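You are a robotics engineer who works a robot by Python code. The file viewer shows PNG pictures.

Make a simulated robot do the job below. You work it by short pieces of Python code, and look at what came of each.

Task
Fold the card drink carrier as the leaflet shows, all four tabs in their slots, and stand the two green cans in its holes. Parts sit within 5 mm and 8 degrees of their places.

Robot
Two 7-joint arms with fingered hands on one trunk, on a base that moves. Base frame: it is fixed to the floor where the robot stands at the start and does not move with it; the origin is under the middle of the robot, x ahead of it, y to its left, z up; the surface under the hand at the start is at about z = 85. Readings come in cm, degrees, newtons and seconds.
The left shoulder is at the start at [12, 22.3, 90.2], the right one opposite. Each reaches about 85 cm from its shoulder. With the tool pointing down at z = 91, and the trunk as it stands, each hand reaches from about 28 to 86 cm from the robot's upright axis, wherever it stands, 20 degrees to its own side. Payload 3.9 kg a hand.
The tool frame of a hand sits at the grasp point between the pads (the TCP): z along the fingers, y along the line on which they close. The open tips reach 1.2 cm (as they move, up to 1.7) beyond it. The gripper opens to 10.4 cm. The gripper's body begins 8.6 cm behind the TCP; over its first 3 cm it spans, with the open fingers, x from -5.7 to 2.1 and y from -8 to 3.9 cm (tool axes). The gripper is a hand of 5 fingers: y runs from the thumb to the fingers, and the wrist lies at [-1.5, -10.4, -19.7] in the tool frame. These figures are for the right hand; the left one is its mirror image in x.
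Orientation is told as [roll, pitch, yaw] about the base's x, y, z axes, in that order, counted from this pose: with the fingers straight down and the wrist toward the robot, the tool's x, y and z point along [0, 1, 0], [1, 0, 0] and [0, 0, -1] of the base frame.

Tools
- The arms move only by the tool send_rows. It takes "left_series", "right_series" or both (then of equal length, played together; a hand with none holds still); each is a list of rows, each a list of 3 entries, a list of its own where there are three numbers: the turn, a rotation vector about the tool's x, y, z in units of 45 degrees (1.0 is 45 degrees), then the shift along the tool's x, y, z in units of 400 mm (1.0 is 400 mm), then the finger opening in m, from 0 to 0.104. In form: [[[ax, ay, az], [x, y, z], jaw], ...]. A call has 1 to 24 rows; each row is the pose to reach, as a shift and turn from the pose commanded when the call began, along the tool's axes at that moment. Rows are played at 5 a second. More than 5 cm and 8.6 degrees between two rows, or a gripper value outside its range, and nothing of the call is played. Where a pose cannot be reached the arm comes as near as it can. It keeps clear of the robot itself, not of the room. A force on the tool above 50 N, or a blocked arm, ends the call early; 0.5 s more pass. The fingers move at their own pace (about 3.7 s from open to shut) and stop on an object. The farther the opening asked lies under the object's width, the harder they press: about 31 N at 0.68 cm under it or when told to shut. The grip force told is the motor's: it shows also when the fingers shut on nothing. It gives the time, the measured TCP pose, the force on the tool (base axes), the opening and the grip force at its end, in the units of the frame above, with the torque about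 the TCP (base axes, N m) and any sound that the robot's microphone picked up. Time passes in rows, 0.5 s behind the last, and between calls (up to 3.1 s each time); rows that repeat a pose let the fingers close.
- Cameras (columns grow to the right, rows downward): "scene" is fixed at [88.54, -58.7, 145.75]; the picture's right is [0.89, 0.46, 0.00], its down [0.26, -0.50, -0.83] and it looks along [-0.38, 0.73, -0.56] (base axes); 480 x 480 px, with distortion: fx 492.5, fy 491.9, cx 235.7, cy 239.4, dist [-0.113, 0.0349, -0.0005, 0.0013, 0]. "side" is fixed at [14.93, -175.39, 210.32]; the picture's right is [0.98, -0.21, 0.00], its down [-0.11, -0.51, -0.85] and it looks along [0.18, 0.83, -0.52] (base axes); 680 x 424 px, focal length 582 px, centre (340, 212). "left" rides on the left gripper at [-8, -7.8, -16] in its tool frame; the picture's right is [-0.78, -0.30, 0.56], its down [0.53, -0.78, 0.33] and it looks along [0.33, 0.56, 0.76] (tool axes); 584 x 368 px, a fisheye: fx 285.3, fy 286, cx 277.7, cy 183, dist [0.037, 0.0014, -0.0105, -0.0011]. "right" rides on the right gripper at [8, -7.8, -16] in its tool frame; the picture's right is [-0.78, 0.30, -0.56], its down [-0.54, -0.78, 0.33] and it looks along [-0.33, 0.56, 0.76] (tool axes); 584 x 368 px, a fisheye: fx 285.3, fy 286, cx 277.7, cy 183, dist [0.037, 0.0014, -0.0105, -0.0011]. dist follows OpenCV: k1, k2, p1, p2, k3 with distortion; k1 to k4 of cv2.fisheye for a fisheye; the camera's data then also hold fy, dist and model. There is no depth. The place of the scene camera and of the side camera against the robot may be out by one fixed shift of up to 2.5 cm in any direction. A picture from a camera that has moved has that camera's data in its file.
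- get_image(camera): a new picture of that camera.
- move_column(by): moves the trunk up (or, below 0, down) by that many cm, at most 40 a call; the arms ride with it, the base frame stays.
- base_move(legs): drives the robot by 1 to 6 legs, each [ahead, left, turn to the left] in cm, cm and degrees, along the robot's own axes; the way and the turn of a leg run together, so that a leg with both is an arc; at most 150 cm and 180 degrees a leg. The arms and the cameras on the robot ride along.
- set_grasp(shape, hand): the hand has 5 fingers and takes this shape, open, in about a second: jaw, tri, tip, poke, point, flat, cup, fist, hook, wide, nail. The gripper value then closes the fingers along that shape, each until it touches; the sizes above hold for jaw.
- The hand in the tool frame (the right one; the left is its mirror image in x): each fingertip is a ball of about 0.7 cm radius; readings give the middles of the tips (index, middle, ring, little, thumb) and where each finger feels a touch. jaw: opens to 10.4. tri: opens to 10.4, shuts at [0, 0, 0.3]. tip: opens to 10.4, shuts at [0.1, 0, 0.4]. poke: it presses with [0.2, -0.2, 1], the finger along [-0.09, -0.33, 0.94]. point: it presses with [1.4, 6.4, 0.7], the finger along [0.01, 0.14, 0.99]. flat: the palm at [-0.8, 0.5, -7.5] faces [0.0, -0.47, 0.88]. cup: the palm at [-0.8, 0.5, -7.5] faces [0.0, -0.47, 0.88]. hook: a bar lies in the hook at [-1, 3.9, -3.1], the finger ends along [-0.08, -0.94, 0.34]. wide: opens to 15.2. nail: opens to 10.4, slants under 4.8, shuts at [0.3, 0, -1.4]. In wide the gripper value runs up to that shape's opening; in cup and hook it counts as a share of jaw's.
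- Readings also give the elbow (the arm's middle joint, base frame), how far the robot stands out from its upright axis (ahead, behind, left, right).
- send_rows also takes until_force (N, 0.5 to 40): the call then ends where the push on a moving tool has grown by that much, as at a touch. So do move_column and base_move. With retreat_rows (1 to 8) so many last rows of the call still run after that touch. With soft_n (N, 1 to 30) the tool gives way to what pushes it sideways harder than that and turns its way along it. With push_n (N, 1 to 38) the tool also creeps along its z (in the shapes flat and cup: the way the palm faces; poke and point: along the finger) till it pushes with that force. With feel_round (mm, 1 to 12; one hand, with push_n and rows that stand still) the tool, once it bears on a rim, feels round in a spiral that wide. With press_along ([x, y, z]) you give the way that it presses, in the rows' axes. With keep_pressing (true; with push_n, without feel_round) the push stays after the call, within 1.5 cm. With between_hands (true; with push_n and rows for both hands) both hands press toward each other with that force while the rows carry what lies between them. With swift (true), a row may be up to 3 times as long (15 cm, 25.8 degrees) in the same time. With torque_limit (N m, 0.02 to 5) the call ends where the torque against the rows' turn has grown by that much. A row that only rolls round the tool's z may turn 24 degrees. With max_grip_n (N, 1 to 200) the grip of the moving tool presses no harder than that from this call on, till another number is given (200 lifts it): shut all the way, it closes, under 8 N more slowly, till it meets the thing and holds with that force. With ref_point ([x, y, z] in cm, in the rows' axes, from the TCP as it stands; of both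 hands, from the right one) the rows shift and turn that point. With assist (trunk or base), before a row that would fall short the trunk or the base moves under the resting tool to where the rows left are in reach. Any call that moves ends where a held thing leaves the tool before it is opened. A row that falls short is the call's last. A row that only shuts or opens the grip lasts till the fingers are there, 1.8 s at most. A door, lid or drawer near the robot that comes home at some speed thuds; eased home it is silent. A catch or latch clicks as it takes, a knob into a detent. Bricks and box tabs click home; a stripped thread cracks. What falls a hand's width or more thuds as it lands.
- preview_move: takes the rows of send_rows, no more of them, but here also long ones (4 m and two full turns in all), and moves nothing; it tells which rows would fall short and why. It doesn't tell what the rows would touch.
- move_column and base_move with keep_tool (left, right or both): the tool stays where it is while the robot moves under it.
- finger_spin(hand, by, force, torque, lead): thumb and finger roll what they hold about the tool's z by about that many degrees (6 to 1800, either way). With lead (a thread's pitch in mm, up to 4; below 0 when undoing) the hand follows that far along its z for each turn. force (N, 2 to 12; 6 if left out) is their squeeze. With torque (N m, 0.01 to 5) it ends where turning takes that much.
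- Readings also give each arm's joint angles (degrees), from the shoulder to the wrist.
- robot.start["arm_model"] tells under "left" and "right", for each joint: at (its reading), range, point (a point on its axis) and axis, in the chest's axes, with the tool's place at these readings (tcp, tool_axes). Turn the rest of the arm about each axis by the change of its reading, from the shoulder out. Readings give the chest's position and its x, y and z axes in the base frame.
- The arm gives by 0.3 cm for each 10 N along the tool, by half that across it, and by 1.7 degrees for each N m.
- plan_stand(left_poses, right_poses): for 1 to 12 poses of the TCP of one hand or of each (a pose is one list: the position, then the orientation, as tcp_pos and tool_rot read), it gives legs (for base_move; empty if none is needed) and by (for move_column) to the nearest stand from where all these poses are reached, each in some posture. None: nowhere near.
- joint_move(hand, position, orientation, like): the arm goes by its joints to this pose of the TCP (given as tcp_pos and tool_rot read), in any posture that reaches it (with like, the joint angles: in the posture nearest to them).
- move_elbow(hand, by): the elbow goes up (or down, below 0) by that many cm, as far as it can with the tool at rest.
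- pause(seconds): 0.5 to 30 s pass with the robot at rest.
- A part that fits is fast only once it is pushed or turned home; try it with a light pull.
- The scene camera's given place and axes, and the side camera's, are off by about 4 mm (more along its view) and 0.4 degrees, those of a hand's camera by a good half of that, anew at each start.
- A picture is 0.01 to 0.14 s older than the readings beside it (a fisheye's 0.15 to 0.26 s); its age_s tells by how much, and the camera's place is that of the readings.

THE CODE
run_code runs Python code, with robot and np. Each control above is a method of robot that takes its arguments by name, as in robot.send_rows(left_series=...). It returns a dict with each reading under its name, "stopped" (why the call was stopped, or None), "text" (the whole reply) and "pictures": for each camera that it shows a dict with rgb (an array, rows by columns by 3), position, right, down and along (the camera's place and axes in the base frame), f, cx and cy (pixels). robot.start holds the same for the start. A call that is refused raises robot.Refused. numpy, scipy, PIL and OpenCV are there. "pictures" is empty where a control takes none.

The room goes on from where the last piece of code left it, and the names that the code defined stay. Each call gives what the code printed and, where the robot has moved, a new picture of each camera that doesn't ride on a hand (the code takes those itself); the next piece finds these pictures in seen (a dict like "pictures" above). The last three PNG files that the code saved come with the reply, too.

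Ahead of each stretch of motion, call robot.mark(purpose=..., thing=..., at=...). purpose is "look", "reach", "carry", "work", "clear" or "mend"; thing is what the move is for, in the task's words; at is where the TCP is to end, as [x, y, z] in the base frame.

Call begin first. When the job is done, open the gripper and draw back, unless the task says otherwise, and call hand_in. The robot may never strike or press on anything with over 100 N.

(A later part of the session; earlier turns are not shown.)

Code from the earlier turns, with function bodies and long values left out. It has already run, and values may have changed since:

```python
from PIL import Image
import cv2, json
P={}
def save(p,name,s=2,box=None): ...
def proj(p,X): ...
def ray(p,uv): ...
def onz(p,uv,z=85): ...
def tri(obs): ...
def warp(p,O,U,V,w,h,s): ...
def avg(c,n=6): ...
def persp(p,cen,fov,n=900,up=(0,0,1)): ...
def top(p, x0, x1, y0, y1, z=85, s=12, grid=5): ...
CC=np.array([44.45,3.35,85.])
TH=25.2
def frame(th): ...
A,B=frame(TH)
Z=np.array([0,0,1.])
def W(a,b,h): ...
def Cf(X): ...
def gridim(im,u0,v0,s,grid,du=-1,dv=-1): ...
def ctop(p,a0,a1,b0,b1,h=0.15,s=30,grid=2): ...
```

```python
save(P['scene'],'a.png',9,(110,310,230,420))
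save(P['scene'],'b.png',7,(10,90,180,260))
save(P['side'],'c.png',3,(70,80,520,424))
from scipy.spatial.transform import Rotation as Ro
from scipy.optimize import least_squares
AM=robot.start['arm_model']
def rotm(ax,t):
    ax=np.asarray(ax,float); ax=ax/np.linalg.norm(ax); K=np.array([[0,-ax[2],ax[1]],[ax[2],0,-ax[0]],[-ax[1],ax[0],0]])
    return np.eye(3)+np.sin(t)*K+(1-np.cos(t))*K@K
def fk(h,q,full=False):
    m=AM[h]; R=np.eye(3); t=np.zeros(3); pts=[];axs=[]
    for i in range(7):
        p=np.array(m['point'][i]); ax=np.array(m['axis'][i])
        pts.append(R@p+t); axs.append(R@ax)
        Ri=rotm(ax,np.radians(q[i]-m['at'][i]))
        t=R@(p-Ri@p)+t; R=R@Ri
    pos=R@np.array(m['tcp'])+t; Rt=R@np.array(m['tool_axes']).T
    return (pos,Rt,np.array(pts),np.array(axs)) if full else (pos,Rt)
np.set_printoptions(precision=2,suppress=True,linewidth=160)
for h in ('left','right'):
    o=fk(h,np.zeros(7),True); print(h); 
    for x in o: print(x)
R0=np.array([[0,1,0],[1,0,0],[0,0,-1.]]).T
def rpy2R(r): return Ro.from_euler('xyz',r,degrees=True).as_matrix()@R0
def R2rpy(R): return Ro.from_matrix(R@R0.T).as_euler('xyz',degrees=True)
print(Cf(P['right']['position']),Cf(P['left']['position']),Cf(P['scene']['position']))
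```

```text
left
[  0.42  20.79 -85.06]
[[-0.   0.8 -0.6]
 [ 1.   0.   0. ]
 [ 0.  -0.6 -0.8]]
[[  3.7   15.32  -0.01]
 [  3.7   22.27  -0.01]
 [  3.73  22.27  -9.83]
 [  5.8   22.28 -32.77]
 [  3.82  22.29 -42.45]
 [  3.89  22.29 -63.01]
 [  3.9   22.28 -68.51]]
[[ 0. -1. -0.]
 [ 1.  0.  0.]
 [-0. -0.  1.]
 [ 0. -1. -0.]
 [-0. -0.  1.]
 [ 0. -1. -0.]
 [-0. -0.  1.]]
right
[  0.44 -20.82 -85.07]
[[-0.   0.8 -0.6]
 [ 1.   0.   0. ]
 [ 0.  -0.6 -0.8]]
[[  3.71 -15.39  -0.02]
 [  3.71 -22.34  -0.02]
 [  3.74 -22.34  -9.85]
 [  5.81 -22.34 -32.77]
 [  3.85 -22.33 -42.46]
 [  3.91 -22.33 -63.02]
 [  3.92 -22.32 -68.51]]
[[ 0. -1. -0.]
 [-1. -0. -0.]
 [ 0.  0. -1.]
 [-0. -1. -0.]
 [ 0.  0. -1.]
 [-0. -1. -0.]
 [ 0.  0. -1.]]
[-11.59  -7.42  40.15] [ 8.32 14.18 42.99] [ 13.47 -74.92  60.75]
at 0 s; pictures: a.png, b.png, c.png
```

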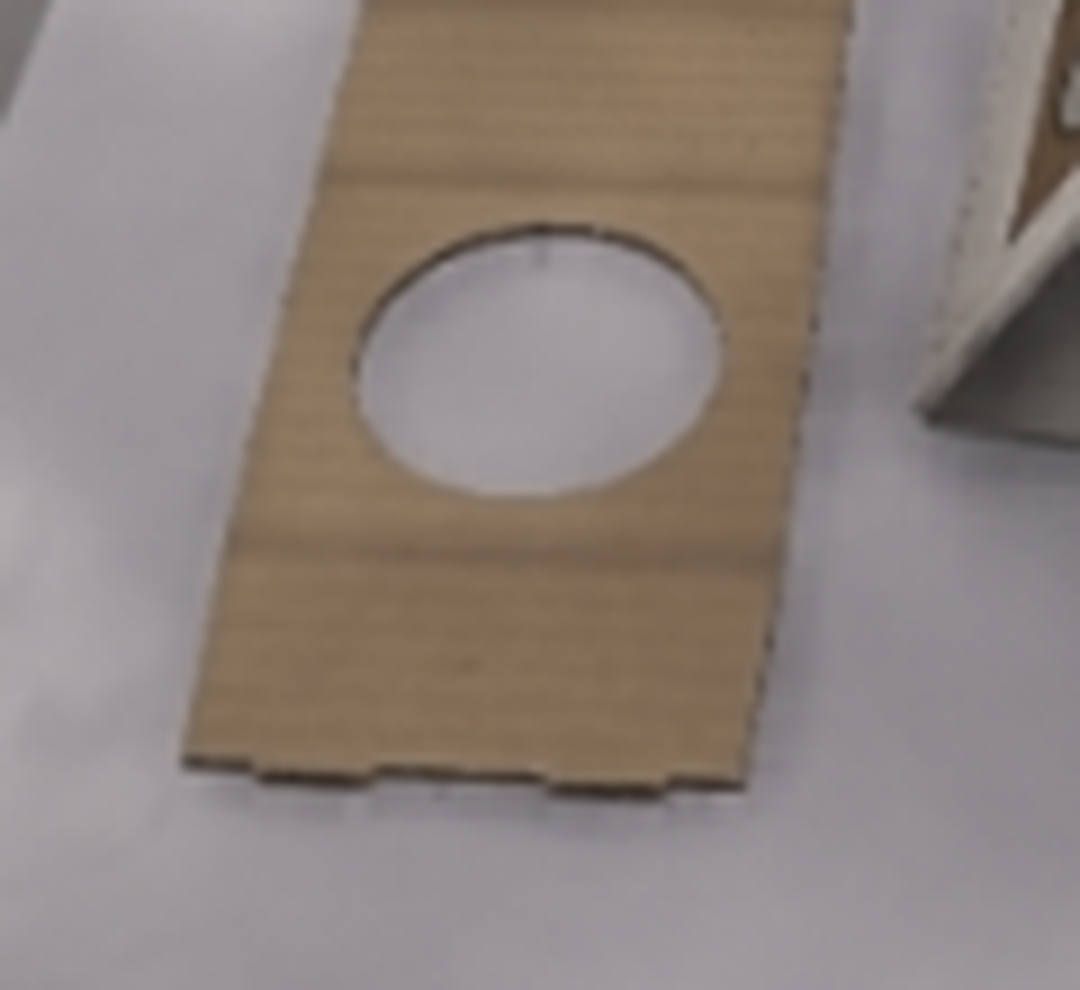

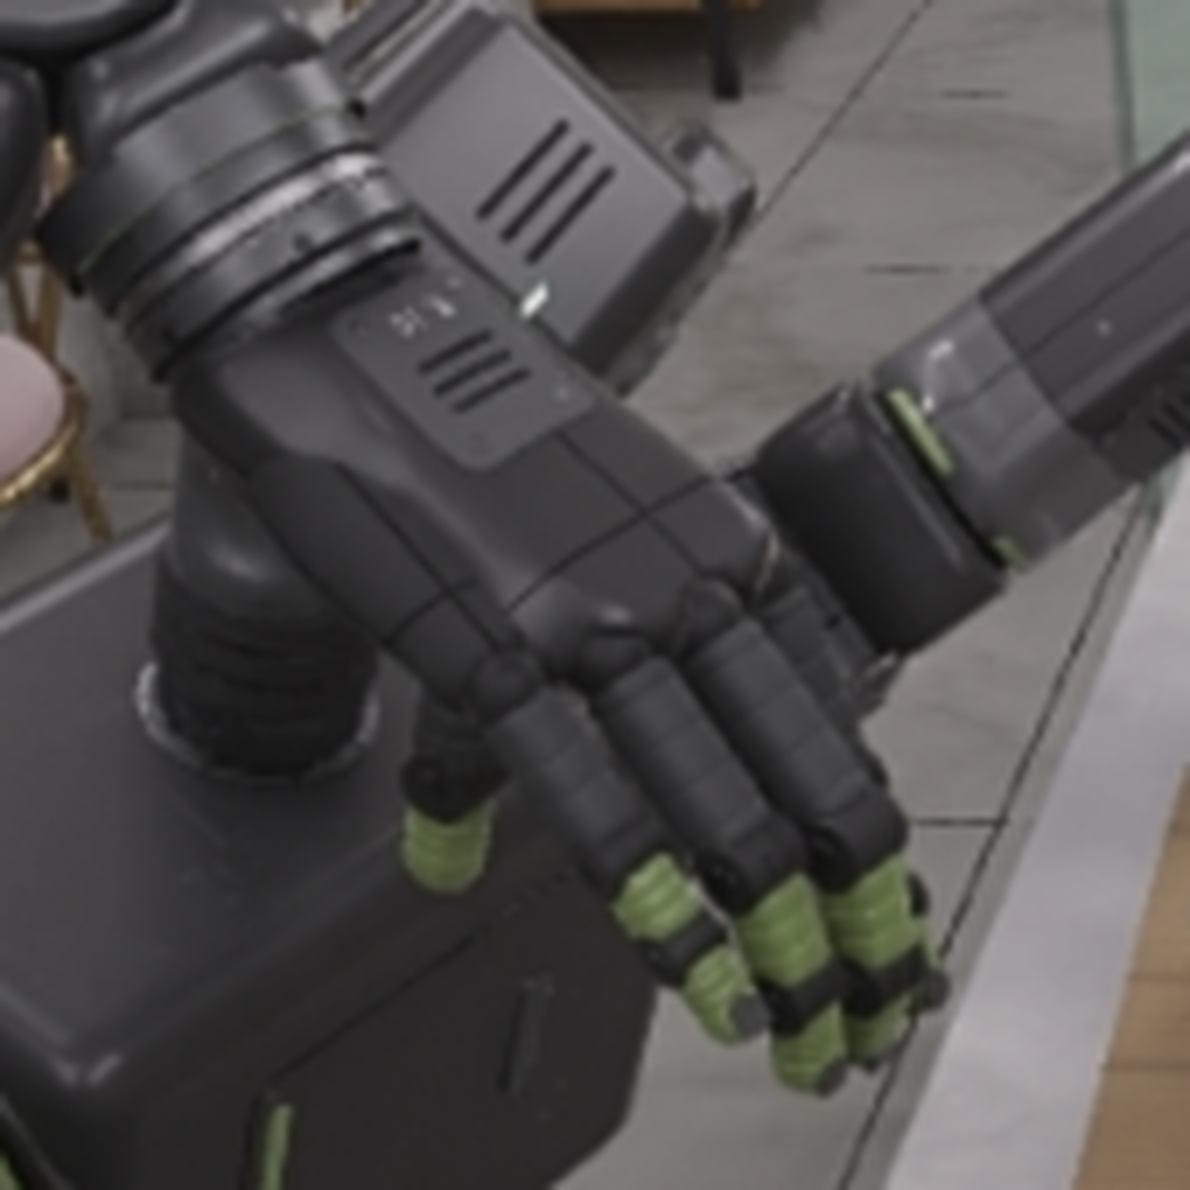

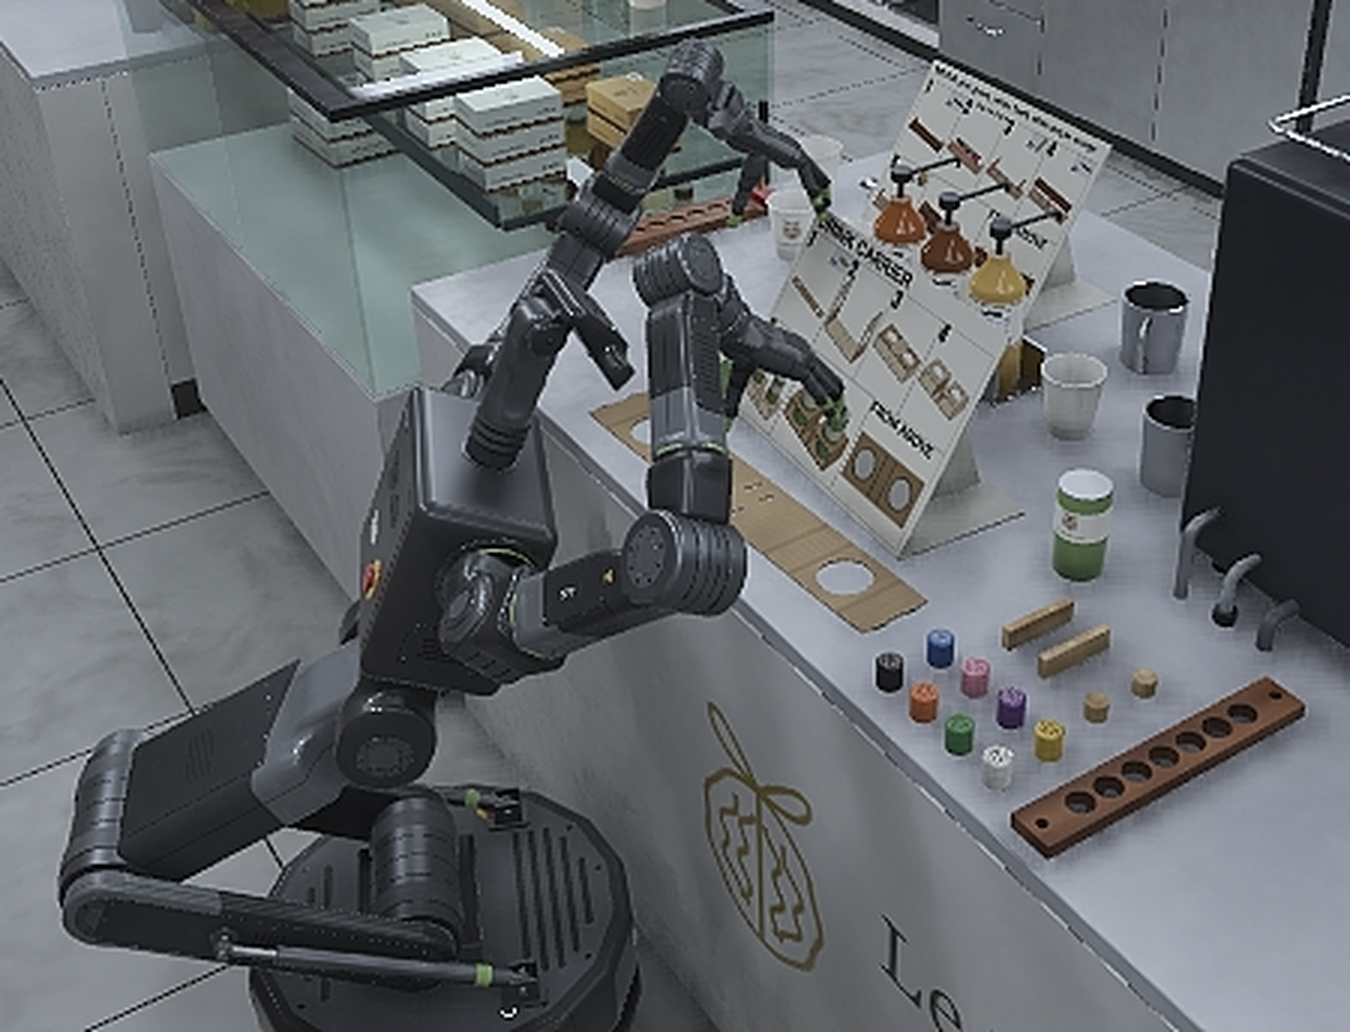

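```python
Image.fromarray(np.vstack([ctop(P['right'],-18,-3,-40,14,h=0,s=26,grid=1)])).save('a.png')
Image.fromarray(np.vstack([ctop(P['scene'],-16,-3,-42,42,h=0,s=18),ctop(P['side'],-18,-3,-52,32,h=0,s=18)])).save('b.png')
save(P['side'],'c.png',7,(290,230,470,380))
r=robot.preview_move(right_series=[[[0,0,0],[0,0,0.1],0.1],[[0,0,0],[0,0,0.3],0.1],[[0,0,0],[0,1.5,0.3],0.1]])
print({k:v for k,v in r.items() if k!='pictures'})
r=robot.plan_stand(right_poses=[list(W(-13,-27,0))+list(R2rpy(np.array([-B,-Z,A]).T))])
print({k:v for k,v in r.items() if k!='pictures'})
```

```text
{'stopped': None, 'text': 'right hand would fall short: row 3 (row 3: joint 7 at its end (1 is at the shoulder); short by 25.4 cm and 0.0 degrees; no clear posture reaches the last pose from here; it does with the base 45.0 cm ahead and 0.0 to the left; with assist the robot looks for a place from which the rows are in reach)\nright fingertips at the last pose, as now bent (base frame): [[110.5, -15.9, 96.9], [110.6, -17.6, 96.8], [110.6, -19.3, 97.2], [110.4, -20.8, 99.1], [98.8, -16.5, 97.0]]', 'right hand would fall short': 'row 3 (row 3: joint 7 at its end (1 is at the shoulder); short by 25.4 cm and 0.0 degrees; no clear posture reaches the last pose from here; it does with the base 45.0 cm ahead and 0.0 to the left; with assist the robot looks for a place from which the rows are in reach)', 'right fingertips at the last pose, as now bent (base frame)': [[110.5, -15.9, 96.9], [110.6, -17.6, 96.8], [110.6, -19.3, 97.2], [110.4, -20.8, 99.1], [98.8, -16.5, 97.0]]}
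solution.py:74: UserWarning: Gimbal lock detected. Setting third angle to zero since it is not possible to uniquely determine all angles.
{'stopped': None, 'text': 'legs: [[-7.5, 0.0, 0.0]]\nby: 0.0', 'legs': [[-7.5, 0.0, 0.0]], 'by': 0.0}
at 0 s; pictures: scene, side, a.png, b.png, c.png
```

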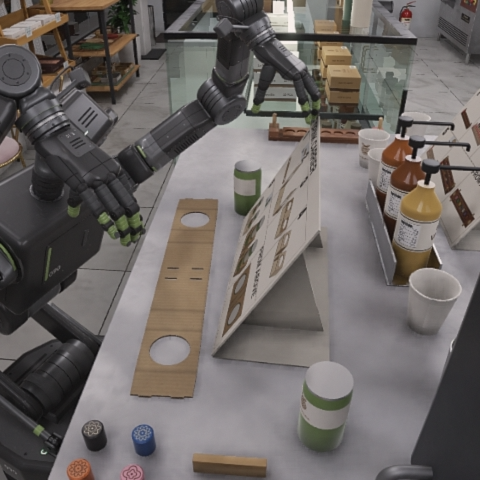

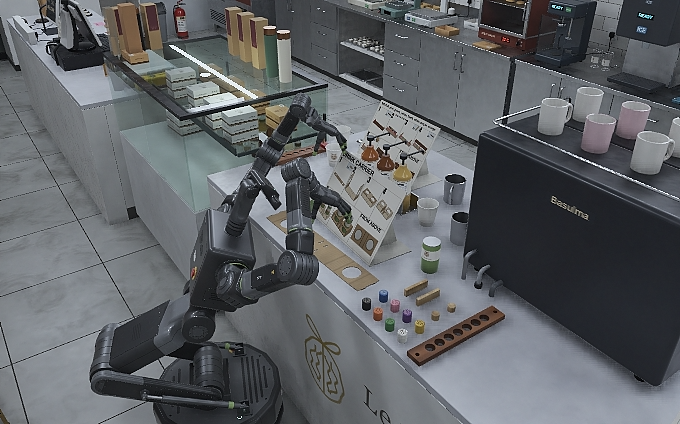

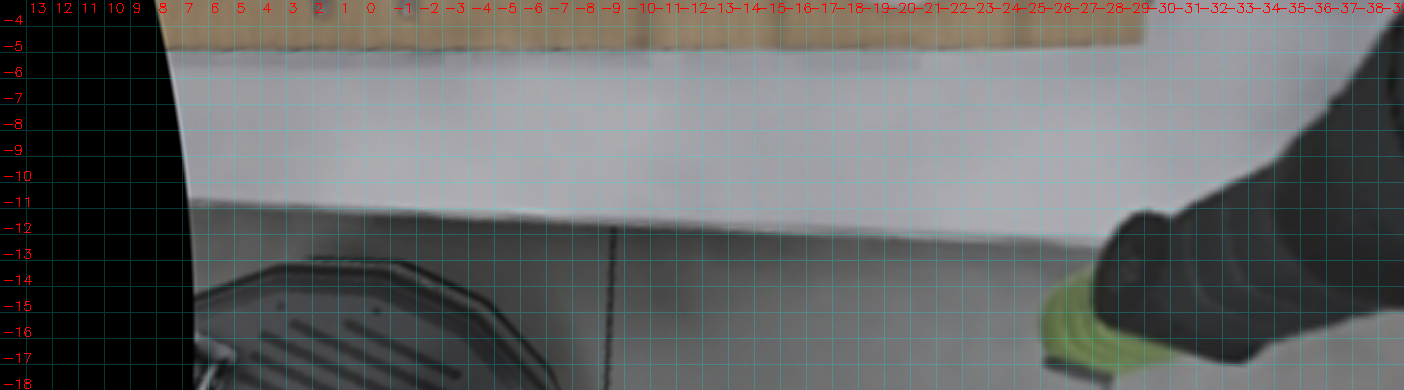

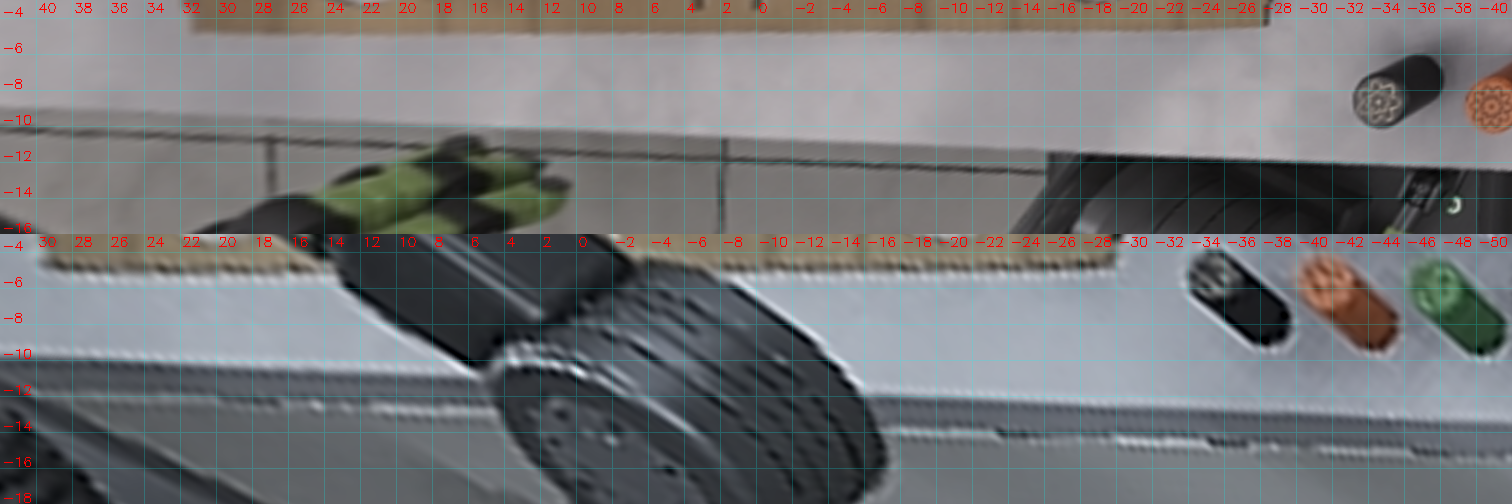

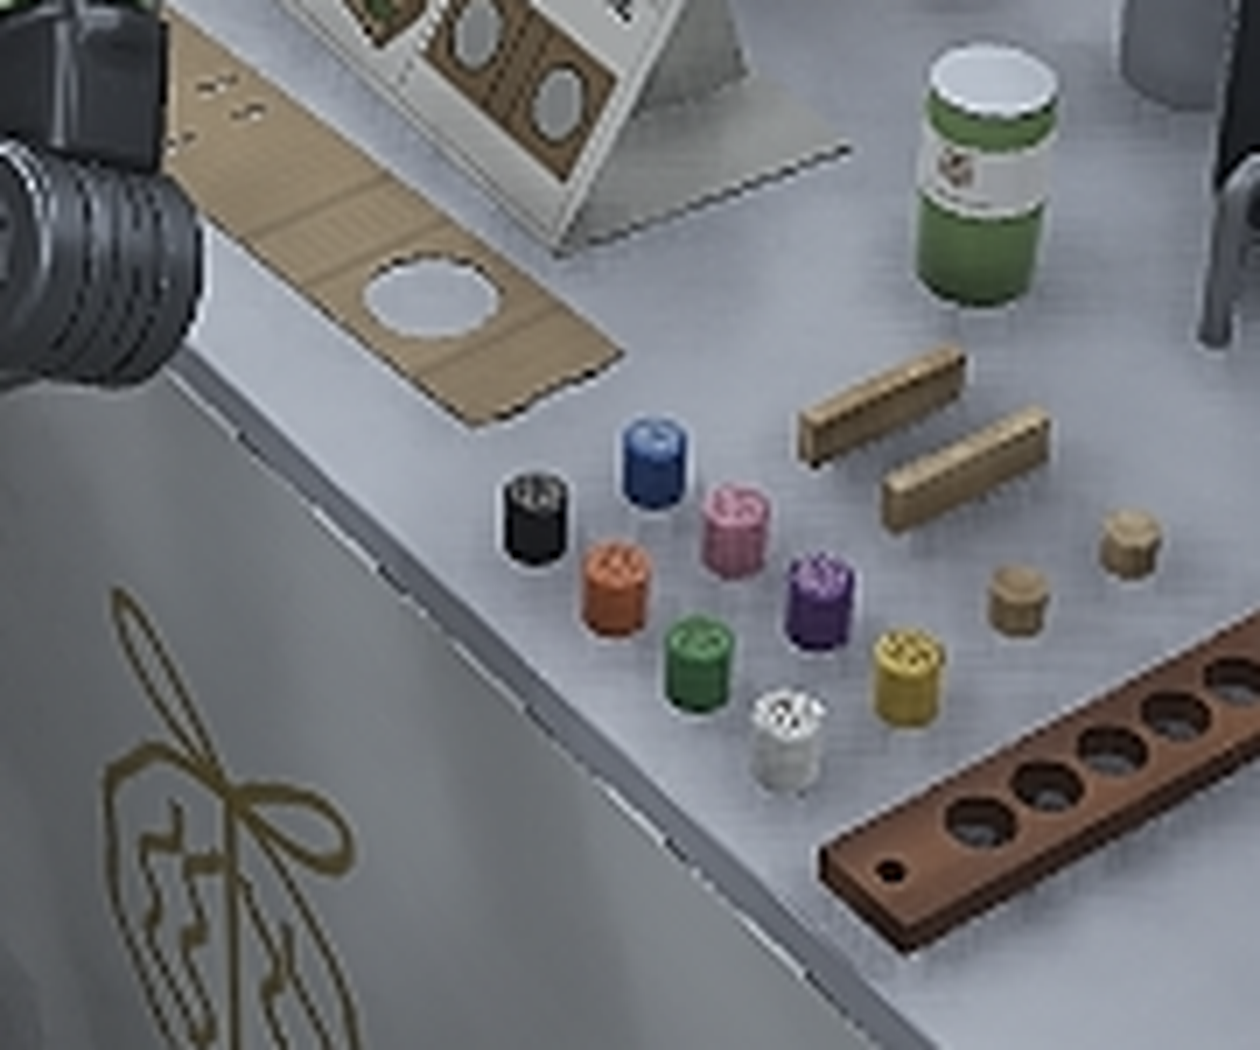

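```python
import warnings; warnings.filterwarnings('ignore')
CARD0=(CC.copy(),TH)
TE=CC-11.1*A; TT=22.75; TA,TB=frame(TT)
def T(a,b,h): return TE+a*TA+b*TB+h*Z
def Tf(X): d=np.asarray(X)-TE; return np.array([d@TA,d@TB,d@Z]).T
RT=np.array([TA,TB,Z]).T
LIM=np.array(AM['left']['range'])
SH=np.array([3.7,22.3,0]); EU=np.array([2.1,0,-32.76]); FW=np.array([-1.9,0,-30.25])
RT0=np.array([[0,.8,-.6],[1,0,0],[0,-.6,-.8]])
WR=np.array([1.5,-10.45,-19.73]) # left hand
My=np.diag([1,-1,1.]); Mx=np.diag([-1,1,1.])
def Ry(t):
    c,s=np.cos(t),np.sin(t); return np.array([[c,0,s],[0,1,0],[-s,0,c]])
def ik_all(h,pos,R,psis,flip):
    # pos,R in chest frame; vectorised over swivel
    if h=='right': pos=My@pos; R=My@R@Mx
    w=pos+R@WR-SH; d=np.linalg.norm(w); l1=np.linalg.norm(EU); l2=np.linalg.norm(FW)
    c=(d*d-l1*l1-l2*l2)/(2*l1*l2)
    if abs(c)>1: return None,None
    q4=np.arccos(c)+np.arctan2(2.1,32.76)+np.arctan2(1.9,30.25)
    w0=EU+Ry(-q4)@FW; n0=w0/np.linalg.norm(w0); e0=EU-(EU@n0)*n0; rho=np.linalg.norm(e0); e0/=rho
    F0=np.array([n0,e0,np.cross(n0,e0)])
    n=w/d; u=np.array([0,0,-1.]); u=u-(u@n)*n; u/=np.linalg.norm(u); v=np.cross(n,u)
    e=np.cos(psis)[:,None]*u+np.sin(psis)[:,None]*v
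    F=np.stack([np.broadcast_to(n,e.shape),e,np.cross(n,e)],-1)
    R3=F@F0
    # R3=Ry(-q1)Rx(q2)Rz(q3)
    q2=np.arcsin(np.clip(-R3[:,1,2],-1,1)); q1=-np.arctan2(R3[:,0,2],R3[:,2,2]); q3=np.arctan2(R3[:,1,0],R3[:,1,1])
    Rw=np.transpose(R3@Ry(-q4),(0,2,1))@(R@RT0.T)  # Rz(q5)Ry(-q6)Rz(q7)
    b=np.arccos(np.clip(Rw[:,2,2],-1,1)); q5=np.arctan2(Rw[:,1,2],Rw[:,0,2]); q7=np.arctan2(Rw[:,2,1],-Rw[:,2,0]); q6=-b
    if flip>0: q6=b; q5=q5+np.pi; q7=q7+np.pi
    wrap=lambda x:(x+np.pi)%(2*np.pi)-np.pi
    q=np.degrees(np.stack([q1,q2,q3,np.full_like(q1,q4),wrap(q5),q6,wrap(q7)],-1))
    el=SH+R3@EU
    if h=='right': el=el@My
    return q,el
cp=np.array(robot.start['chest position']); cR=np.array(robot.start['chest axes']).T
ps=np.radians(np.arange(-30,150,3.))
for h,f in(('left',-1),('right',1)):
    q,el=ik_all(h,cR.T@(np.array(robot.start[h+'_tcp_pos'])-cp),cR.T@rpy2R(robot.start[h+'_tool_rot']),ps,f)
    i=np.argmin(np.abs(q-robot.start[h+'_joint angles']).sum(1)); print(np.degrees(ps[i]),q[i])
S1,L1,L2,L3=10.8,5.1,9.15,4.8
def wing(th,g=2.2):
    f=np.radians(np.cumsum(th)); d=np.stack([np.cos(f),np.sin(f)],-1)
    H1=np.array([S1,0.15]);H2=H1+L1*d[0];H3=H2+L2*d[1]
    return H1,H2,H3,H3+g*d[2],H3+(L3+0.3)*d[2],f[2]
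def gripT(h,th,ac=1.9,bc=0,g=2.2,ag=-3.8):
    *_,G,tip,f=wing(th,g); sg=-1 if h=='right' else 1
    pos=np.array([ac+ag,bc+sg*G[0],G[1]])
    d=np.array([0,sg*np.cos(f),np.sin(f)]); x=d if h=='right' else -d; z=np.array([1.,0,0])
    return pos,np.array([x,np.cross(z,x),z]).T
keys=np.array([[0,0,0],[45,0,0],[90,5,5],[90,30,45],[90,55,90],[90,90,90.]])
ths=np.vstack([np.linspace(keys[i],keys[i+1],6)[:-1] for i in range(len(keys)-1)]+[keys[-1:]])
def feas(h,poses,cp,cR,flip,verbose=False):
    Q=[];
    for p,R in poses:
        q,el=ik_all(h,cR.T@(p-cp),cR.T@R,ps,flip)
        if q is None: return -99,None
        m=np.minimum(q-LIM[:,0],LIM[:,1]-q).min(1)
        m=np.minimum(m,np.abs(q[:,5])*1.5)
        m=np.minimum(m,(np.hypot(np.maximum(np.abs(el[:,1])-15,0),np.maximum(el[:,0]-13,0))-6)*5)
        Q.append((q,m))
    val=Q[0][1].copy(); back=[]
    for k in range(1,len(Q)):
        dq=np.abs(Q[k][0][:,None]-Q[k-1][0][None]).max(-1); dp=np.abs(ps[:,None]-ps[None])
        ok=(dq<35)&(dp<np.radians(7))
        c=np.where(ok,val[None]-dp*0.01,-99); j=c.argmax(1); back.append(j); val=np.minimum(c.max(1),Q[k][1])
    i=val.argmax(); idx=[i]
    for j in back[::-1]: idx.append(j[idx[-1]])
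    idx=idx[::-1]
    return val.max(),np.array([np.r_[np.degrees(ps[i]),Q[k][0][i]] for k,i in enumerate(idx)])
poses=[gripT('right',t) for t in ths]
print('robot now',Tf([0,0,0]))
for ch,pit in((6.7,23),(15,10),(22,0),(30,0),(40,0)):
    for bb in(0,):
        print(ch,bb,[(d,[int(feas('right',poses,np.array([-d,bb,ch]),Ry(np.radians(pit)),f)[0]) for f in(1,-1)]) for d in(30,36,42,48,54,60,66,72)])
```

```text
45.0 [ 152.8    41.5   -67.24   74.7    85.45 -114.37   32.72]
111.0 [ 158.52   38.83  -69.95   96.66  -79.55  114.39 -118.69]
robot now [-31.2   14.57 -85.  ]
6.7 0 [(30, [-99, -99]), (36, [-42, -41]), (42, [-23, -23]), (48, [-10, -10]), (54, [-4, 0]), (60, [-2, 7]), (66, [0, 10]), (72, [0, 10])]
15 0 [(30, [-99, -99]), (36, [-99, -24]), (42, [-12, -12]), (48, [-9, -1]), (54, [-7, 10]), (60, [-5, 10]), (66, [-4, 10]), (72, [-3, 10])]
22 0 [(30, [-29, -29]), (36, [-22, -20]), (42, [-99, -10]), (48, [-99, 0]), (54, [-28, 0]), (60, [-10, 1]), (66, [-8, 8]), (72, [-6, 11])]
30 0 [(30, [-17, -30]), (36, [-11, -11]), (42, [-6, -3]), (48, [-14, 0]), (54, [-99, 0]), (60, [-99, 0]), (66, [-13, 2]), (72, [-10, 11])]
40 0 [(30, [-3, -99]), (36, [4, -15]), (42, [6, -3]), (48, [0, -1]), (54, [-7, 0]), (60, [-12, -2]), (66, [-99, -2]), (72, [-99, -3])]
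at 0 s; pictures: none, as the robot has not moved
```

```python
def show(h,poses,cp,cR,flip,labels=None):
    v,q=feas(h,poses,cp,cR,flip); print('margin',v)
    if q is None: return
    for k,(p,R) in enumerate(poses):
        qq,el=ik_all(h,cR.T@(p-cp),cR.T@R,ps,flip); m=np.minimum(qq-LIM[:,0],LIM[:,1]-qq).min(1)
        print(labels[k].round() if labels is not None else k,q[k].round(),''.join('#' if x>5 else '+' if x>0 else '.' for x in m))
show('right',poses,np.array([-66,0,6.7]),Ry(np.radians(23)),-1,ths)
show('right',poses,np.array([-66,0,6.7]),Ry(np.radians(23)),1,ths)
show('right',poses,np.array([-60,0,25]),Ry(np.radians(0)),-1,ths)
show('right',poses,np.array([-42,0,40]),Ry(np.radians(0)),1,ths)
```

```text
32.  90. 116.  78. -67.] ...............++########################++...........++####
[90. 15. 21.] [ 39.  79.  -6. -37.  91. 116.  75. -73.] ..............+++###########################++............+#
[90. 20. 29.] [ 45.  79.  -0. -42.  92. 116.  71. -78.] .............+++###############################++...........
[90. 25. 37.] [ 51.  80.   5. -47.  94. 118.  67. -84.] ............++###################################++.........
[90. 30. 45.] [ 57.  81.  10. -52.  95. 120.  63. -90.] ...........++#######################################++......
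[90. 35. 54.] [ 63.  84.  16. -57.  97. 123.  58. -97.] ..........++###########################################++...
[90. 40. 63.] [  69.   87.   21.  -62.   99.  127.   53. -105.] ..........+.+#############################################++
[90. 45. 72.] [  75.   91.   26.  -68.  101.  132.   48. -113.] ........++........+#########################################
[90. 50. 81.] [  81.   97.   30.  -74.  102.  139.   43. -123.] .......++####+..........+###################################
[90. 55. 90.] [  87.  103.   34.  -80.  103.  148.   38. -135.] ......+++########++...........++###########################+
[90. 62. 90.] [  93.  109.   34.  -87.  103.  152.   38. -137.] ......+++##########++.............++#######################+
[90. 69. 90.] [  99.  115.   35.  -94.  103.  155.   37. -140.] ......+++############+++..............++###################+
[90. 76. 90.] [ 105.  120.   34. -101.  103.  158.   36. -142.] ......++################+++...............+++##############+
[90. 83. 90.] [ 111.  126.   33. -108.  103.  161.   35. -145.] ......++###################+++................+++##########+
[90. 90. 90.] [ 117.  131.   32. -115.  103.  164.   34. -147.] ......++#######################+++...............++++######+
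margin -0.6539537368876118
[0. 0. 0.] [ -3.  14.  -1.   7. 114.   4. -75. 173.] ++#####++......++###################################++......
[9. 0. 0.] [ -3.  16.  -2.   4. 116.  -4. -78. 169.] .++######++......+##################################++......
[18.  0.  0.] [ -3.  18.  -3.   1. 117. -13. -81. 165.] .++#######++......++#################################+......
[27.  0.  0.] [ -3.  20.  -4.  -3. 118. -21. -82. 161.] ..++########++......++###############################++.....
[36.  0.  0.] [  0.  22.  -3.  -8. 118. -28. -84. 158.] ...++#########++......++##############################++....
[45.  0.  0.] [  0.  23.  -5. -12. 117. -37. -84. 153.] ...++############++......++############################+++..
[54.  1.  1.] [  0.  24.  -8. -17. 115. -47. -83. 148.] ....++##############++.......+###########################++.
[63.  2.  2.] [  3.  25.  -7. -23. 113. -55. -82. 145.] .....++#################++......+++.....+++++++###########++
[72.  3.  3.] [  3.  25.  -9. -26. 109. -64. -79. 141.] .....+++###################+++...................+++#######+
[81.  4.  4.] [  6.  25.  -9. -31. 105. -71. -78. 138.] ......++####################+++......................++++##+
[90.  5.  5.] [  9.  26.  -8. -36. 101. -77. -77. 136.] ......++#####################+++.........................+++
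[90. 10. 13.] [ 12.  25.  -6. -39.  99. -83. -74. 131.] .....+++#######################+++..........................
[90. 15. 21.] [ 12.  24.  -5. -39.  97. -90. -68. 127.] .....++###########################+++.......................
[90. 20. 29.] [ 12.  22.  -3. -39.  96. -96. -61. 122.] ....+++##############################+++....................
[90. 25. 37.] [  15.   21.   -0.  -40.   96. -100.  -56.  117.] ...+++##################################+++.................
[90. 30. 45.] [  18.   21.    3.  -41.   96. -104.  -51.  112.] ...++#######################################+++.............
[90. 35. 54.] [  21.   21.    6.  -41.   96. -107.  -44.  105.] .....+###########################################+++........
[90. 40. 63.] [  24.   20.   10.  -41.   98. -108.  -36.   98.] ...+....+#############################################+++...
[90. 45. 72.] [  27.   20.   13.  -41.   99. -106.  -28.   87.] ..+++..+...############################################++...
[90. 50. 81.] [ 30.  21.  16. -40. 102. -99. -20.  71.] ..++######.+.+#########################################++...
[90. 55. 90.] [ 33.  22.  19. -41. 104. -74. -13.  39.] ..++###################################################++...
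[90. 62. 90.] [ 33.  22.  19. -40. 104. -56. -11.  15.] ..++###################################################++...
[90. 69. 90.] [ 33.  22.  19. -40. 104. -32. -11. -14.] ..++###################################################++...
[90. 76. 90.] [ 33.  22.  19. -40. 105. -12. -13. -39.] ..++###################################################++...
[90. 83. 90.] [ 33.  22.  19. -40. 105.   0. -16. -56.] ..++###################################################++...
[90. 90. 90.] [ 33.  22.  19. -39. 105.   7. -20. -68.] ..++###################################################++...
margin 6.978215015736546
[0. 0. 0.] [ 72. -12.  53. -39. 122. 156.  51.  76.] ...++++++...................++++######################+.....
[9. 0. 0.] [ 66. -10.  51. -40. 127. 156.  61.  66.] .....................++++++####################+++++++......
[18.  0.  0.] [ 60.  -7.  49. -43. 130. 155.  71.  57.] ..........+++++#########################++++++..............
[27.  0.  0.] [ 54.  -2.  47. -47. 132. 151.  82.  49.] +++##################################++++...................
[36.  0.  0.] [ 48.   3.  43. -52. 134. 147.  92.  40.] +###################################+++.....................
[45.  0.  0.] [ 42.   6.  38. -56. 133. 140.  99.  30.] ###############################++++.........................
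[54.  1.  1.] [ 36.   9.  32. -60. 131. 131. 106.  17.] #########################++.................................
[63.  2.  2.] [ 30.  10.  26. -62. 128. 121. 108.   5.] #####################+++....................................
[72.  3.  3.] [ 24.   9.  20. -63. 123. 110. 107.  -7.] ####################++......................................
[81.  4.  4.] [ 21.   9.  16. -65. 118. 102. 106. -16.] ###################++.......................................
[90.  5.  5.] [ 21.  11.  13. -69. 111.  95. 107. -23.] ###################++.......................................
[90. 10. 13.] [ 21.  11.  13. -70. 107.  88. 104. -31.] ####################++......................................
[90. 15. 21.] [ 21.  10.  13. -70. 103.  82. 100. -38.] ######################++....................................
[90. 20. 29.] [ 21.   9.  14. -69. 100.  76.  95. -45.] ########################++..................................
[90. 25. 37.] [ 21.   7.  15. -68.  98.  70.  89. -52.] ###########################++...............................
[90. 30. 45.] [ 21.   6.  17. -66.  97.  65.  83. -59.] ##############################++............................
[90. 35. 54.] [ 21.   3.  19. -64.  97.  59.  75. -66.] #################################+++........................
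[90. 40. 63.] [ 21.   1.  20. -60.  98.  54.  65. -73.] ######################################++....................
[90. 45. 72.] [ 21.  -2.  22. -56. 100.  49.  55. -80.] ##########################################++................
[90. 50. 81.] [ 21.  -5.  23. -52. 103.  46.  44. -87.] ##############################################+++...........
[90. 55. 90.] [ 21.  -7.  24. -48. 106.  44.  33. -97.] ################################################++..........
[90. 62. 90.] [  21.   -8.   24.  -48.  106.   45.   28. -103.] ################################################++..........
[90. 69. 90.] [  21.   -8.   24.  -47.  107.   47.   24. -111.] ################################################++..........
[90. 76. 90.] [  21.   -8.   24.  -47.  107.   52.   20. -121.] ################################################++..........
[90. 83. 90.] [  21.   -9.   24.  -46.  107.   60.   16. -134.] ################################################++..........
[90. 90. 90.] [  21.   -9.   24.  -46.  108.   73.   14. -153.] ################################################++..........
at 0 s; pictures: none, as the robot has not moved
```

```python
import itertools,time
def path(keys,n=5):
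    keys=np.array(keys,float); return np.vstack([np.linspace(keys[i],keys[i+1],n+1)[:-1] for i in range(len(keys)-1)]+[keys[-1:]])
def gposes(h,ths,tilt=0,**k):
    out=[]
    for t in ths:
        p,R=gripT(h,t,**k); out.append((p,R@Ry(np.radians(tilt if h=='right' else -tilt))))
    return out
def band(h,poses,cp,cR,flip):
    M=[];prev=None
    for p,R in poses:
        q,el=ik_all(h,cR.T@(p-cp),cR.T@R,ps,flip)
        if q is None: return np.full(len(ps),-99)
        m=np.minimum(q-LIM[:,0],LIM[:,1]-q).min(1)
        m=np.minimum(m,np.abs(q[:,5])*1.0)
        m=np.minimum(m,(np.hypot(np.maximum(np.abs(el[:,1])-15,0),np.maximum(el[:,0]-13,0))-6)*5)
        if prev is not None: m=np.where(np.abs(q-prev).max(1)>40,-50,m)
        prev=q; M.append(m)
    return np.min(M,0)
def Rz(d): return rotm([0,0,1],np.radians(d))
t0=time.time();res=[]
for tilt in(-10,0,15,30):
    po=gposes('right',path(keys,4),tilt)
    for (ch,pit),d,bb,yaw,f in itertools.product(((2,28),(6.7,23),(20,5),(30,0),(39,0)),(44,52,60,68,74),(-15,0,15),(-20,0,20),(1,-1)):
        m=band('right',po,np.array([-d,bb,ch]),Rz(yaw)@Ry(np.radians(pit)),f)
        res.append(((m>3).sum(),round(m.max(),1),round(np.degrees(ps[m.argmax()])),tilt,ch,d,bb,yaw,f))
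print(time.time()-t0)
res.sort(reverse=True)
for r in res[:20]: print(*r)
print()
for r in [r for r in res if r[6]==0 and r[7]==0][:25]: print(*r)
```

```text
6.987250089645386
22 19.7 -3 30 39 74 0 20 1
18 15.7 -6 30 30 74 0 20 1
14 11.8 18 30 39 68 0 0 1
14 7.8 -6 30 39 68 15 0 1
13 9.7 96 -10 2 74 15 -20 -1
13 8.9 12 30 30 74 0 0 1
12 11.5 -15 30 30 74 15 0 1
11 11.9 6 30 30 68 0 0 1
9 7.4 -30 30 39 74 15 20 1
8 14.4 9 30 39 68 0 20 1
8 9.4 -15 30 20 74 15 0 1
8 8.6 9 30 20 74 0 0 1
7 12.3 -3 30 20 74 0 20 1
6 15.7 9 30 39 60 0 20 1
6 11.0 6 30 30 68 0 20 1
6 7.4 -30 30 30 74 15 20 1
6 7.1 -18 30 20 68 15 0 1
5 10.1 6 30 39 52 0 20 1
5 5.0 -9 30 30 68 15 0 1
4 6.7 135 30 20 74 15 -20 -1

14 11.8 18 30 39 68 0 0 1
13 8.9 12 30 30 74 0 0 1
11 11.9 6 30 30 68 0 0 1
8 8.6 9 30 20 74 0 0 1
2 5.5 -3 30 20 68 0 0 1
2 5.2 0 30 39 44 0 0 1
1 3.3 -9 15 30 74 0 0 1
0 2.8 12 30 39 52 0 0 1
0 2.4 3 15 39 68 0 0 1
0 0.6 15 30 39 60 0 0 1
0 0.3 -9 15 20 74 0 0 1
0 -0.4 24 15 39 60 0 0 1
0 -0.5 0 15 30 68 0 0 1
0 -2.1 15 -10 39 44 0 0 -1
0 -3.1 -6 15 39 44 0 0 1
0 -3.2 18 -10 30 44 0 0 -1
0 -4.2 9 30 30 60 0 0 1
0 -4.3 63 15 39 52 0 0 1
0 -6.8 -6 30 30 44 0 0 1
0 -7.1 -21 15 20 68 0 0 1
0 -7.4 42 0 39 44 0 0 1
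0 -7.4 21 -10 39 52 0 0 -1
0 -8.4 63 0 39 52 0 0 1
0 -8.7 -18 30 6.7 74 0 0 1
0 -9.7 -21 0 20 74 0 0 1
at 0 s; pictures: none, as the robot has not moved
```

```python
def showc(h,poses,cp,cR,flip,psi,labels=None):
    for k,(p,R) in enumerate(poses):
        qq,el=ik_all(h,cR.T@(p-cp),cR.T@R,ps,flip)
        if qq is None: print('out of reach'); continue
        m=np.minimum(qq-LIM[:,0],LIM[:,1]-qq).min(1); i=np.argmin(abs(ps-np.radians(psi)))
        print('%-16s'%(labels[k].round().astype(int) if labels is not None else k),' '.join('%4d'%x for x in qq[i]),''.join('#' if x>5 else '+' if x>0 else '.' for x in m[:40]))
keys=[[0,0,0],[25,25,20],[85,30,30],[90,45,70],[90,65,90],[90,90,90]]
ths=path(keys,3)
showc('right',gposes('right',ths,30),np.array([-68,0,39]),np.eye(3),1,15,ths);print()
showc('right',gposes('right',ths,30),np.array([-60,0,39]),np.eye(3),1,15,ths);print()
showc('right',gposes('right',ths,30),np.array([-66,-13,39]),Rz(11),1,15,ths);print()
showc('right',gposes('right',ths,45),np.array([-60,-13,39]),Rz(11),1,15,ths);print()
showc('right',gposes('right',ths,0),np.array([-66,0,6.7]),Ry(np.radians(23)),-1,51,ths);print()
```

```text
[0 0 0]            27    4  -19   68  150   58   57 +####################+++................
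[8 8 7]            28    1  -23   63  128   64   55 ++############################++........
[17 17 13]         30    0  -26   56  107   68   53 +++#################################++..
[25 25 20]         32   -3  -28   47   87   71   50 ++######################################
[45 27 23]         34   -4  -28   40   67   74   43 ++######################################
[65 28 27]         35   -6  -28   33   47   75   34 +#######################################
[85 30 30]         36   -6  -27   29   28   73   24 ########################################
[87 35 43]         33   -1  -24   38   11   62   18 ########################################
[88 40 57]         29    1  -21   48   -6   50   17 ########################################
[90 45 70]         27    3  -19   58  -30   38   23 ########################################
[90 52 77]         27    4  -18   63  -51   33   33 ########################################
[90 58 83]         27    4  -18   68  -75   30   47 +#######################################
[90 65 90]         27    4  -19   71 -101   31   62 ++######################################
[90 73 90]         28    4  -20   72 -114   32   68 ++######################################
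[90 82 90]         28    3  -22   72 -126   34   73 +++################################...##
[90 90 90]         29    2  -23   72 -136   37   76 +++#################################+...

[0 0 0]            13    7  -20   88  149   65   56 ++#####################+++..............
[8 8 7]            15    6  -25   85  129   71   52 +++############################++.......
[17 17 13]         16    4  -29   79  109   74   46 +++##################################+..
[25 25 20]         17    2  -31   72   90   75   40 +++###################################++
[45 27 23]         18    1  -32   67   70   74   31 +++##################################+++
[65 28 27]         18    1  -32   63   51   71   22 ++######################################
[85 30 30]         18    1  -31   61   32   64   14 ++######################################
[87 35 43]         16    3  -27   66   15   53   11 +#######################################
[88 40 57]         14    6  -22   73   -5   42   14 +#######################################
[90 45 70]         12    7  -19   80  -33   31   26 ++######################################
[90 52 77]         12    8  -19   85  -59   27   41 ++######################################
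[90 58 83]         13    8  -19   88  -87   27   59 ++######################################
[90 65 90]         14    8  -20   92 -113   31   75 +++##########################..#########
[90 73 90]         15    7  -22   92 -126   33   81 .++##########################+...+######
[90 82 90]         16    6  -23   92 -137   37   85 .++##########################+.......+##
[90 90 90]         16    6  -25   92 -146   40   87 .++#########################++..........

[0 0 0]            22    3  -24   75  143   72   69 +++####################+++..............
[8 8 7]            26    0  -28   69  126   80   61 .+++#########################++.........
[17 17 13]         28   -2  -31   60  109   84   53 .+++##############################++....
[25 25 20]         30   -5  -32   50   91   86   45 ++++#################################+++
[45 27 23]         32   -7  -33   42   73   87   34 +++++################################+++
[65 28 27]         33   -8  -32   36   55   84   22 ++++####################################
[85 30 30]         33   -7  -32   34   38   77    9 +++#####################################
[87 35 43]         28   -2  -29   46   25   61    0 ++######################################
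[88 40 57]         24    0  -26   57   11   44   -5 ++######################################
[90 45 70]         22    3  -24   67   -8   26   -1 ++######################################
[90 52 77]         21    4  -23   72  -34   16   14 ++######################################
[90 58 83]         22    4  -23   76  -87   13   57 +++#####################################
[90 65 90]         23    3  -24   79 -131   19   92 .++###################+....#############
[90 73 90]         24    2  -25   78 -145   23  100 .+++#################++.......++########
[90 82 90]         25    1  -27   78 -155   28  103 .+++###############+++..............+++#
[90 90 90]         26    0  -28   76 -163   33  105 ..+++++++++++++++.......................

[0 0 0]            22    1  -30   77  139   89   82 .+++####################+.............++
[8 8 7]            25   -1  -33   66  121   95   75 ..+++########################++.........
[17 17 13]         27   -5  -35   55  103   98   68 .++++###################+++++...........
[25 25 20]         29   -6  -35   44   85  100   60 +++++###################+++++...........
[45 27 23]         30   -7  -34   38   64   99   47 ++++######################+++++.........
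[65 28 27]         28   -6  -33   38   44   92   33 ++################################+++++.
[85 30 30]         26   -3  -31   43   26   79   20 +#######################################
[87 35 43]         20    1  -27   57   10   61   16 +#######################################
[88 40 57]         16    5  -23   69   -9   42   20 +#######################################
[90 45 70]         15    6  -20   80  -43   27   41 ++######################################
[90 52 77]         15    7  -20   85  -79   23   68 ++######################################
[90 58 83]         17    6  -21   89 -113   28   94 .++#########################..##########
[90 65 90]         19    5  -23   91 -136   37  108 .+++#########################+.......+##
[90 73 90]         21    4  -25   91 -145   42  112 ..++##########################++........
[90 82 90]         23    3  -27   89 -153   48  114 ..++++##########################++......
[90 90 90]         25    1  -29   87 -160   53  115 ...........++++++++###############++....

[0 0 0]            82   42  -37  105   37  -83 -141 #####++.......++########################
[8 8 7]            87   34  -38  104   21  -98 -159 .++###########++......++################
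[17 17 13]         89   25  -39  102    1 -105  177 .....++################++.......++######
[25 25 20]         88   18  -40  101  -18 -104  154 ........++######################++......
[45 27 23]         87   10  -41   98  -37  -96  132 ..........+++###########################
[65 28 27]         84    5  -44   95  -51  -84  115 ............+++#########################
[85 30 30]         80    3  -46   93  -61  -71  100 ............+++#########################
[87 35 43]         77    7  -47   95  -63  -58   87 ...........++###########################
[88 40 57]         75   11  -46   97  -60  -46   72 .........++#############################
[90 45 70]         75   15  -45  100  -49  -34   49 ........++##############################
[90 52 77]         75   18  -44  101  -35  -29   28 .......++###############################
[90 58 83]         75   19  -44  102  -16  -26    2 .......++###############################
[90 65 90]         76   20  -43  103    3  -28  -25 ......+++###############################
[90 73 90]         76   21  -43  103   12  -31  -39 ......++################################
[90 82 90]         77   21  -43  103   19  -35  -51 ......++################################
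[90 90 90]         77   21  -42  103   24  -39  -61 ......++################################
at 0 s; pictures: none, as the robot has not moved
```

```python
def ttop(p,a0,a1,b0,b1,h=0.25,s=30,grid=2):
    im=warp(p,T(a1,b1,h),-TB,-TA,b1-b0,a1-a0,s).copy()
    return gridim(im,b1,a1,s,grid) if grid else im
Image.fromarray(np.hstack([ttop(P['side'],-200,20,-100,140,-85,3,20),ttop(P['scene'],-200,20,-100,140,-85,3,20)])).save('a.png')
# scene shift from the card
dS=-(1.72*B+0.22*A); 
def fixS(p):
    q=dict(p); q['position']=np.asarray(p['position'])+dS; return q
Sx=fixS(P['scene'])
print('leaflet top right',[Tf(x) if i==0 else x for i,x in enumerate(tri([(Sx,(320.5,231.5)),(P['side'],(290+706/6,130+358/6))]))])
print('leaflet top left',[Tf(x) if i==0 else x for i,x in enumerate(tri([(Sx,(318,115)),(P['side'],(290+335/6,130+122/6))]))])
print('can R top',[Tf(x) if i==0 else x for i,x in enumerate(tri([(Sx,(328.5,380.5)),(P['side'],(290+851/6-.5,130+668/6-.5))]))])
print('can L top',Tf(onz(Sx,(247.3,165),96.5)))
print('left tcp',Tf(robot.start['left_tcp_pos']),'right',Tf(robot.start['right_tcp_pos']))
for tilt in(20,25,30):
  for ch in(30,35,39):
    print(tilt,ch,[(d,int(feas('right',gposes('right',path(keys,5),tilt,ac=1.4,ag=-4.1),np.array([-d,0,ch]),np.eye(3),1)[0])) for d in(48,52,56,60,64)])
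def downR(yaw,lean=0,pitch=0): return Rz(yaw)@R0@Ry(np.radians(lean))@rotm([1,0,0],np.radians(pitch))
for f in(1,-1):
    showc('left',[(np.array([4.4,9,1.3]),downR(y,l)) for y in(-45,-60,-90) for l in(0,15)],np.array([-56,0,39]),np.eye(3),f,30)
    showc('right',[(np.array([5.4,-7,6.3]),downR(y,l)) for y in(0,45,90) for l in(0,-20)],np.array([-56,0,39]),np.eye(3),f,30);print()
```

```text
leaflet top right [array([ 34.16, -22.4 ,  26.77]), [0.5419344034656504, 0.5419344034656529]]
leaflet top left [array([35.89, 17.1 , 26.91]), [0.40270013915784836, 0.40270013915784875]]
can R top [array([ 35.86, -34.31,  11.89]), [0.18409617748227616, 0.1840961774822704]]
can L top [21.9  26.47 11.5 ]
left tcp [29.12 19.52 27.01] right [  3.74 -18.    24.12]
20 30 [(48, 7), (52, 6), (56, 5), (60, 4), (64, 4)]
20 35 [(48, 9), (52, 7), (56, 6), (60, 6), (64, 6)]
20 39 [(48, 11), (52, 10), (56, 9), (60, 8), (64, 7)]
25 30 [(48, 5), (52, 6), (56, 8), (60, 8), (64, 8)]
25 35 [(48, 11), (52, 11), (56, 11), (60, 11), (64, 10)]
25 39 [(48, 17), (52, 15), (56, 14), (60, 13), (64, 12)]
30 30 [(48, 3), (52, 6), (56, 9), (60, 12), (64, 13)]
30 35 [(48, 7), (52, 7), (56, 11), (60, 14), (64, 14)]
30 39 [(48, 11), (52, 11), (56, 13), (60, 16), (64, 15)]
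0                  41   12  -29   70 -137   68  157 .......+++##################+++++.......
1                  36   12  -33   79 -154   66  160 ..............+++#######++.........+++##
2                  45   11  -29   62 -127   71  137 .....++#################################
3                  38   13  -30   76 -141   66  140 ........++#############################+
4                  57    6  -30   37 -115   82   99 ...++###################################
5                  45   12  -28   61 -120   74  101 ...++###################################
0                  43    7  -36   79 -170   81 -145 ........................++##############
1                  46    0  -42   72  173   88 -150 ........+++###+++.............++########
2                  46   10  -30   71 -137   73  161 ........++###############++++...........
3                  41    9  -35   82 -159   71  163 ..................+++#+++........+++####
4                  61    5  -30   38 -114   85  104 ...++###################################
5                  47   11  -29   68 -122   75  106 ...++###################################

0                  41   12  -29   70   42  -68  -22 ++######################################
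1                  36   12  -33   79   25  -66  -19 .+++####################################
2                  45   11  -29   62   52  -71  -42 ########################################
3                  38   13  -30   76   38  -66  -39 +++#####################################
4                  57    6  -30   37   64  -82  -80 ########################################
5                  45   12  -28   61   59  -74  -78 ########################################
0                  43    7  -36   79    9  -81   34 ...+++##################################
1                  46    0  -42   72   -6  -88   29 ......+++###############################
2                  46   10  -30   71   42  -73  -18 +++#####################################
3                  41    9  -35   82   20  -71  -16 ...++###################################
4                  61    5  -30   38   65  -85  -75 ########################################
5                  47   11  -29   68   57  -75  -73 ++######################################
at 0 s; pictures: a.png
```

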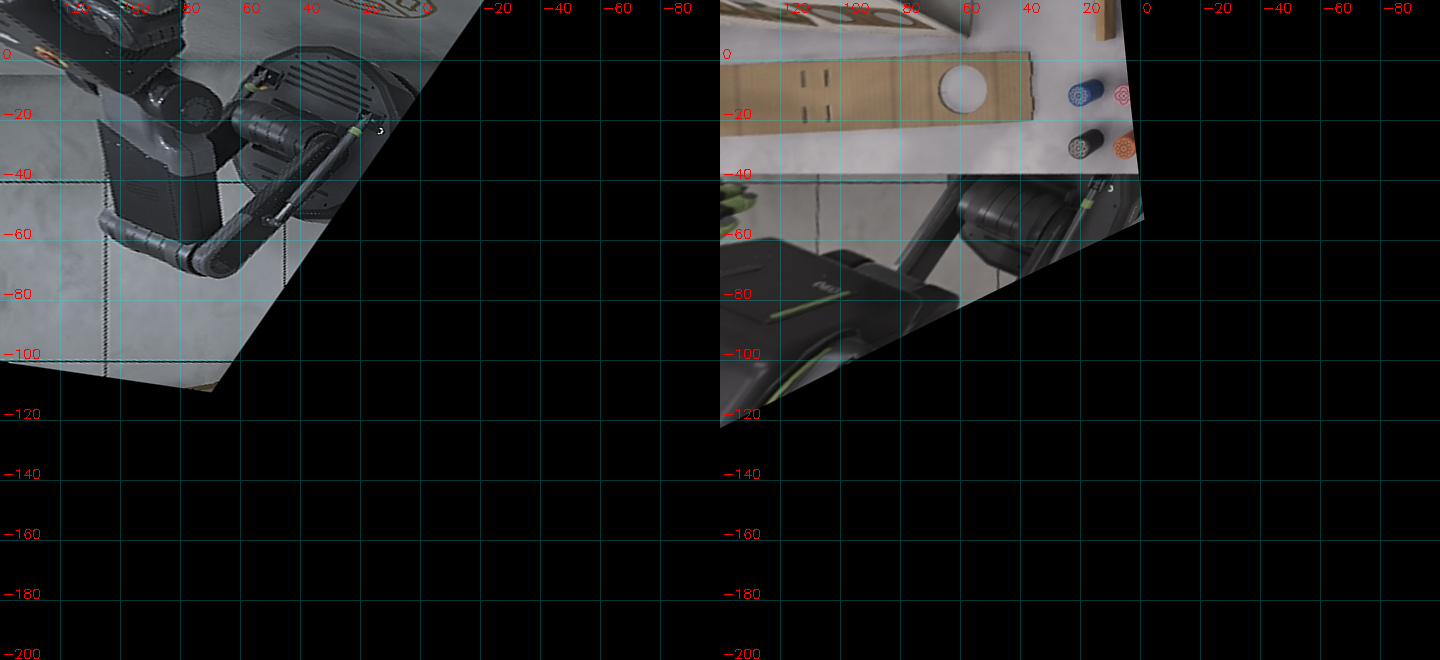

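```python
save(P['side'],'a.png',14,(0,374,60,424))
save(P['scene'],'b.png',5,(0,0,200,200))
for z in(0,45,75,90,110): print(z,Tf(onz(P['side'],(0,415),z)),Tf(onz(P['side'],(4,423),z)))
print(Tf(P['side']['position']))
```

```text
0 [-109.74   74.58  -85.  ] [-109.     68.89  -85.  ]
45 [-104.5   25.9  -40. ] [-103.92   21.42  -40.  ]
75 [-101.01   -6.55  -10.  ] [-100.53  -10.22  -10.  ]
90 [-99.26 -22.78   5.  ] [-98.84 -26.04   5.  ]
110 [-96.93 -44.42  25.  ] [-96.58 -47.13  25.  ]
[ -85.25 -152.94  125.32]
at 0 s; pictures: a.png, b.png
```

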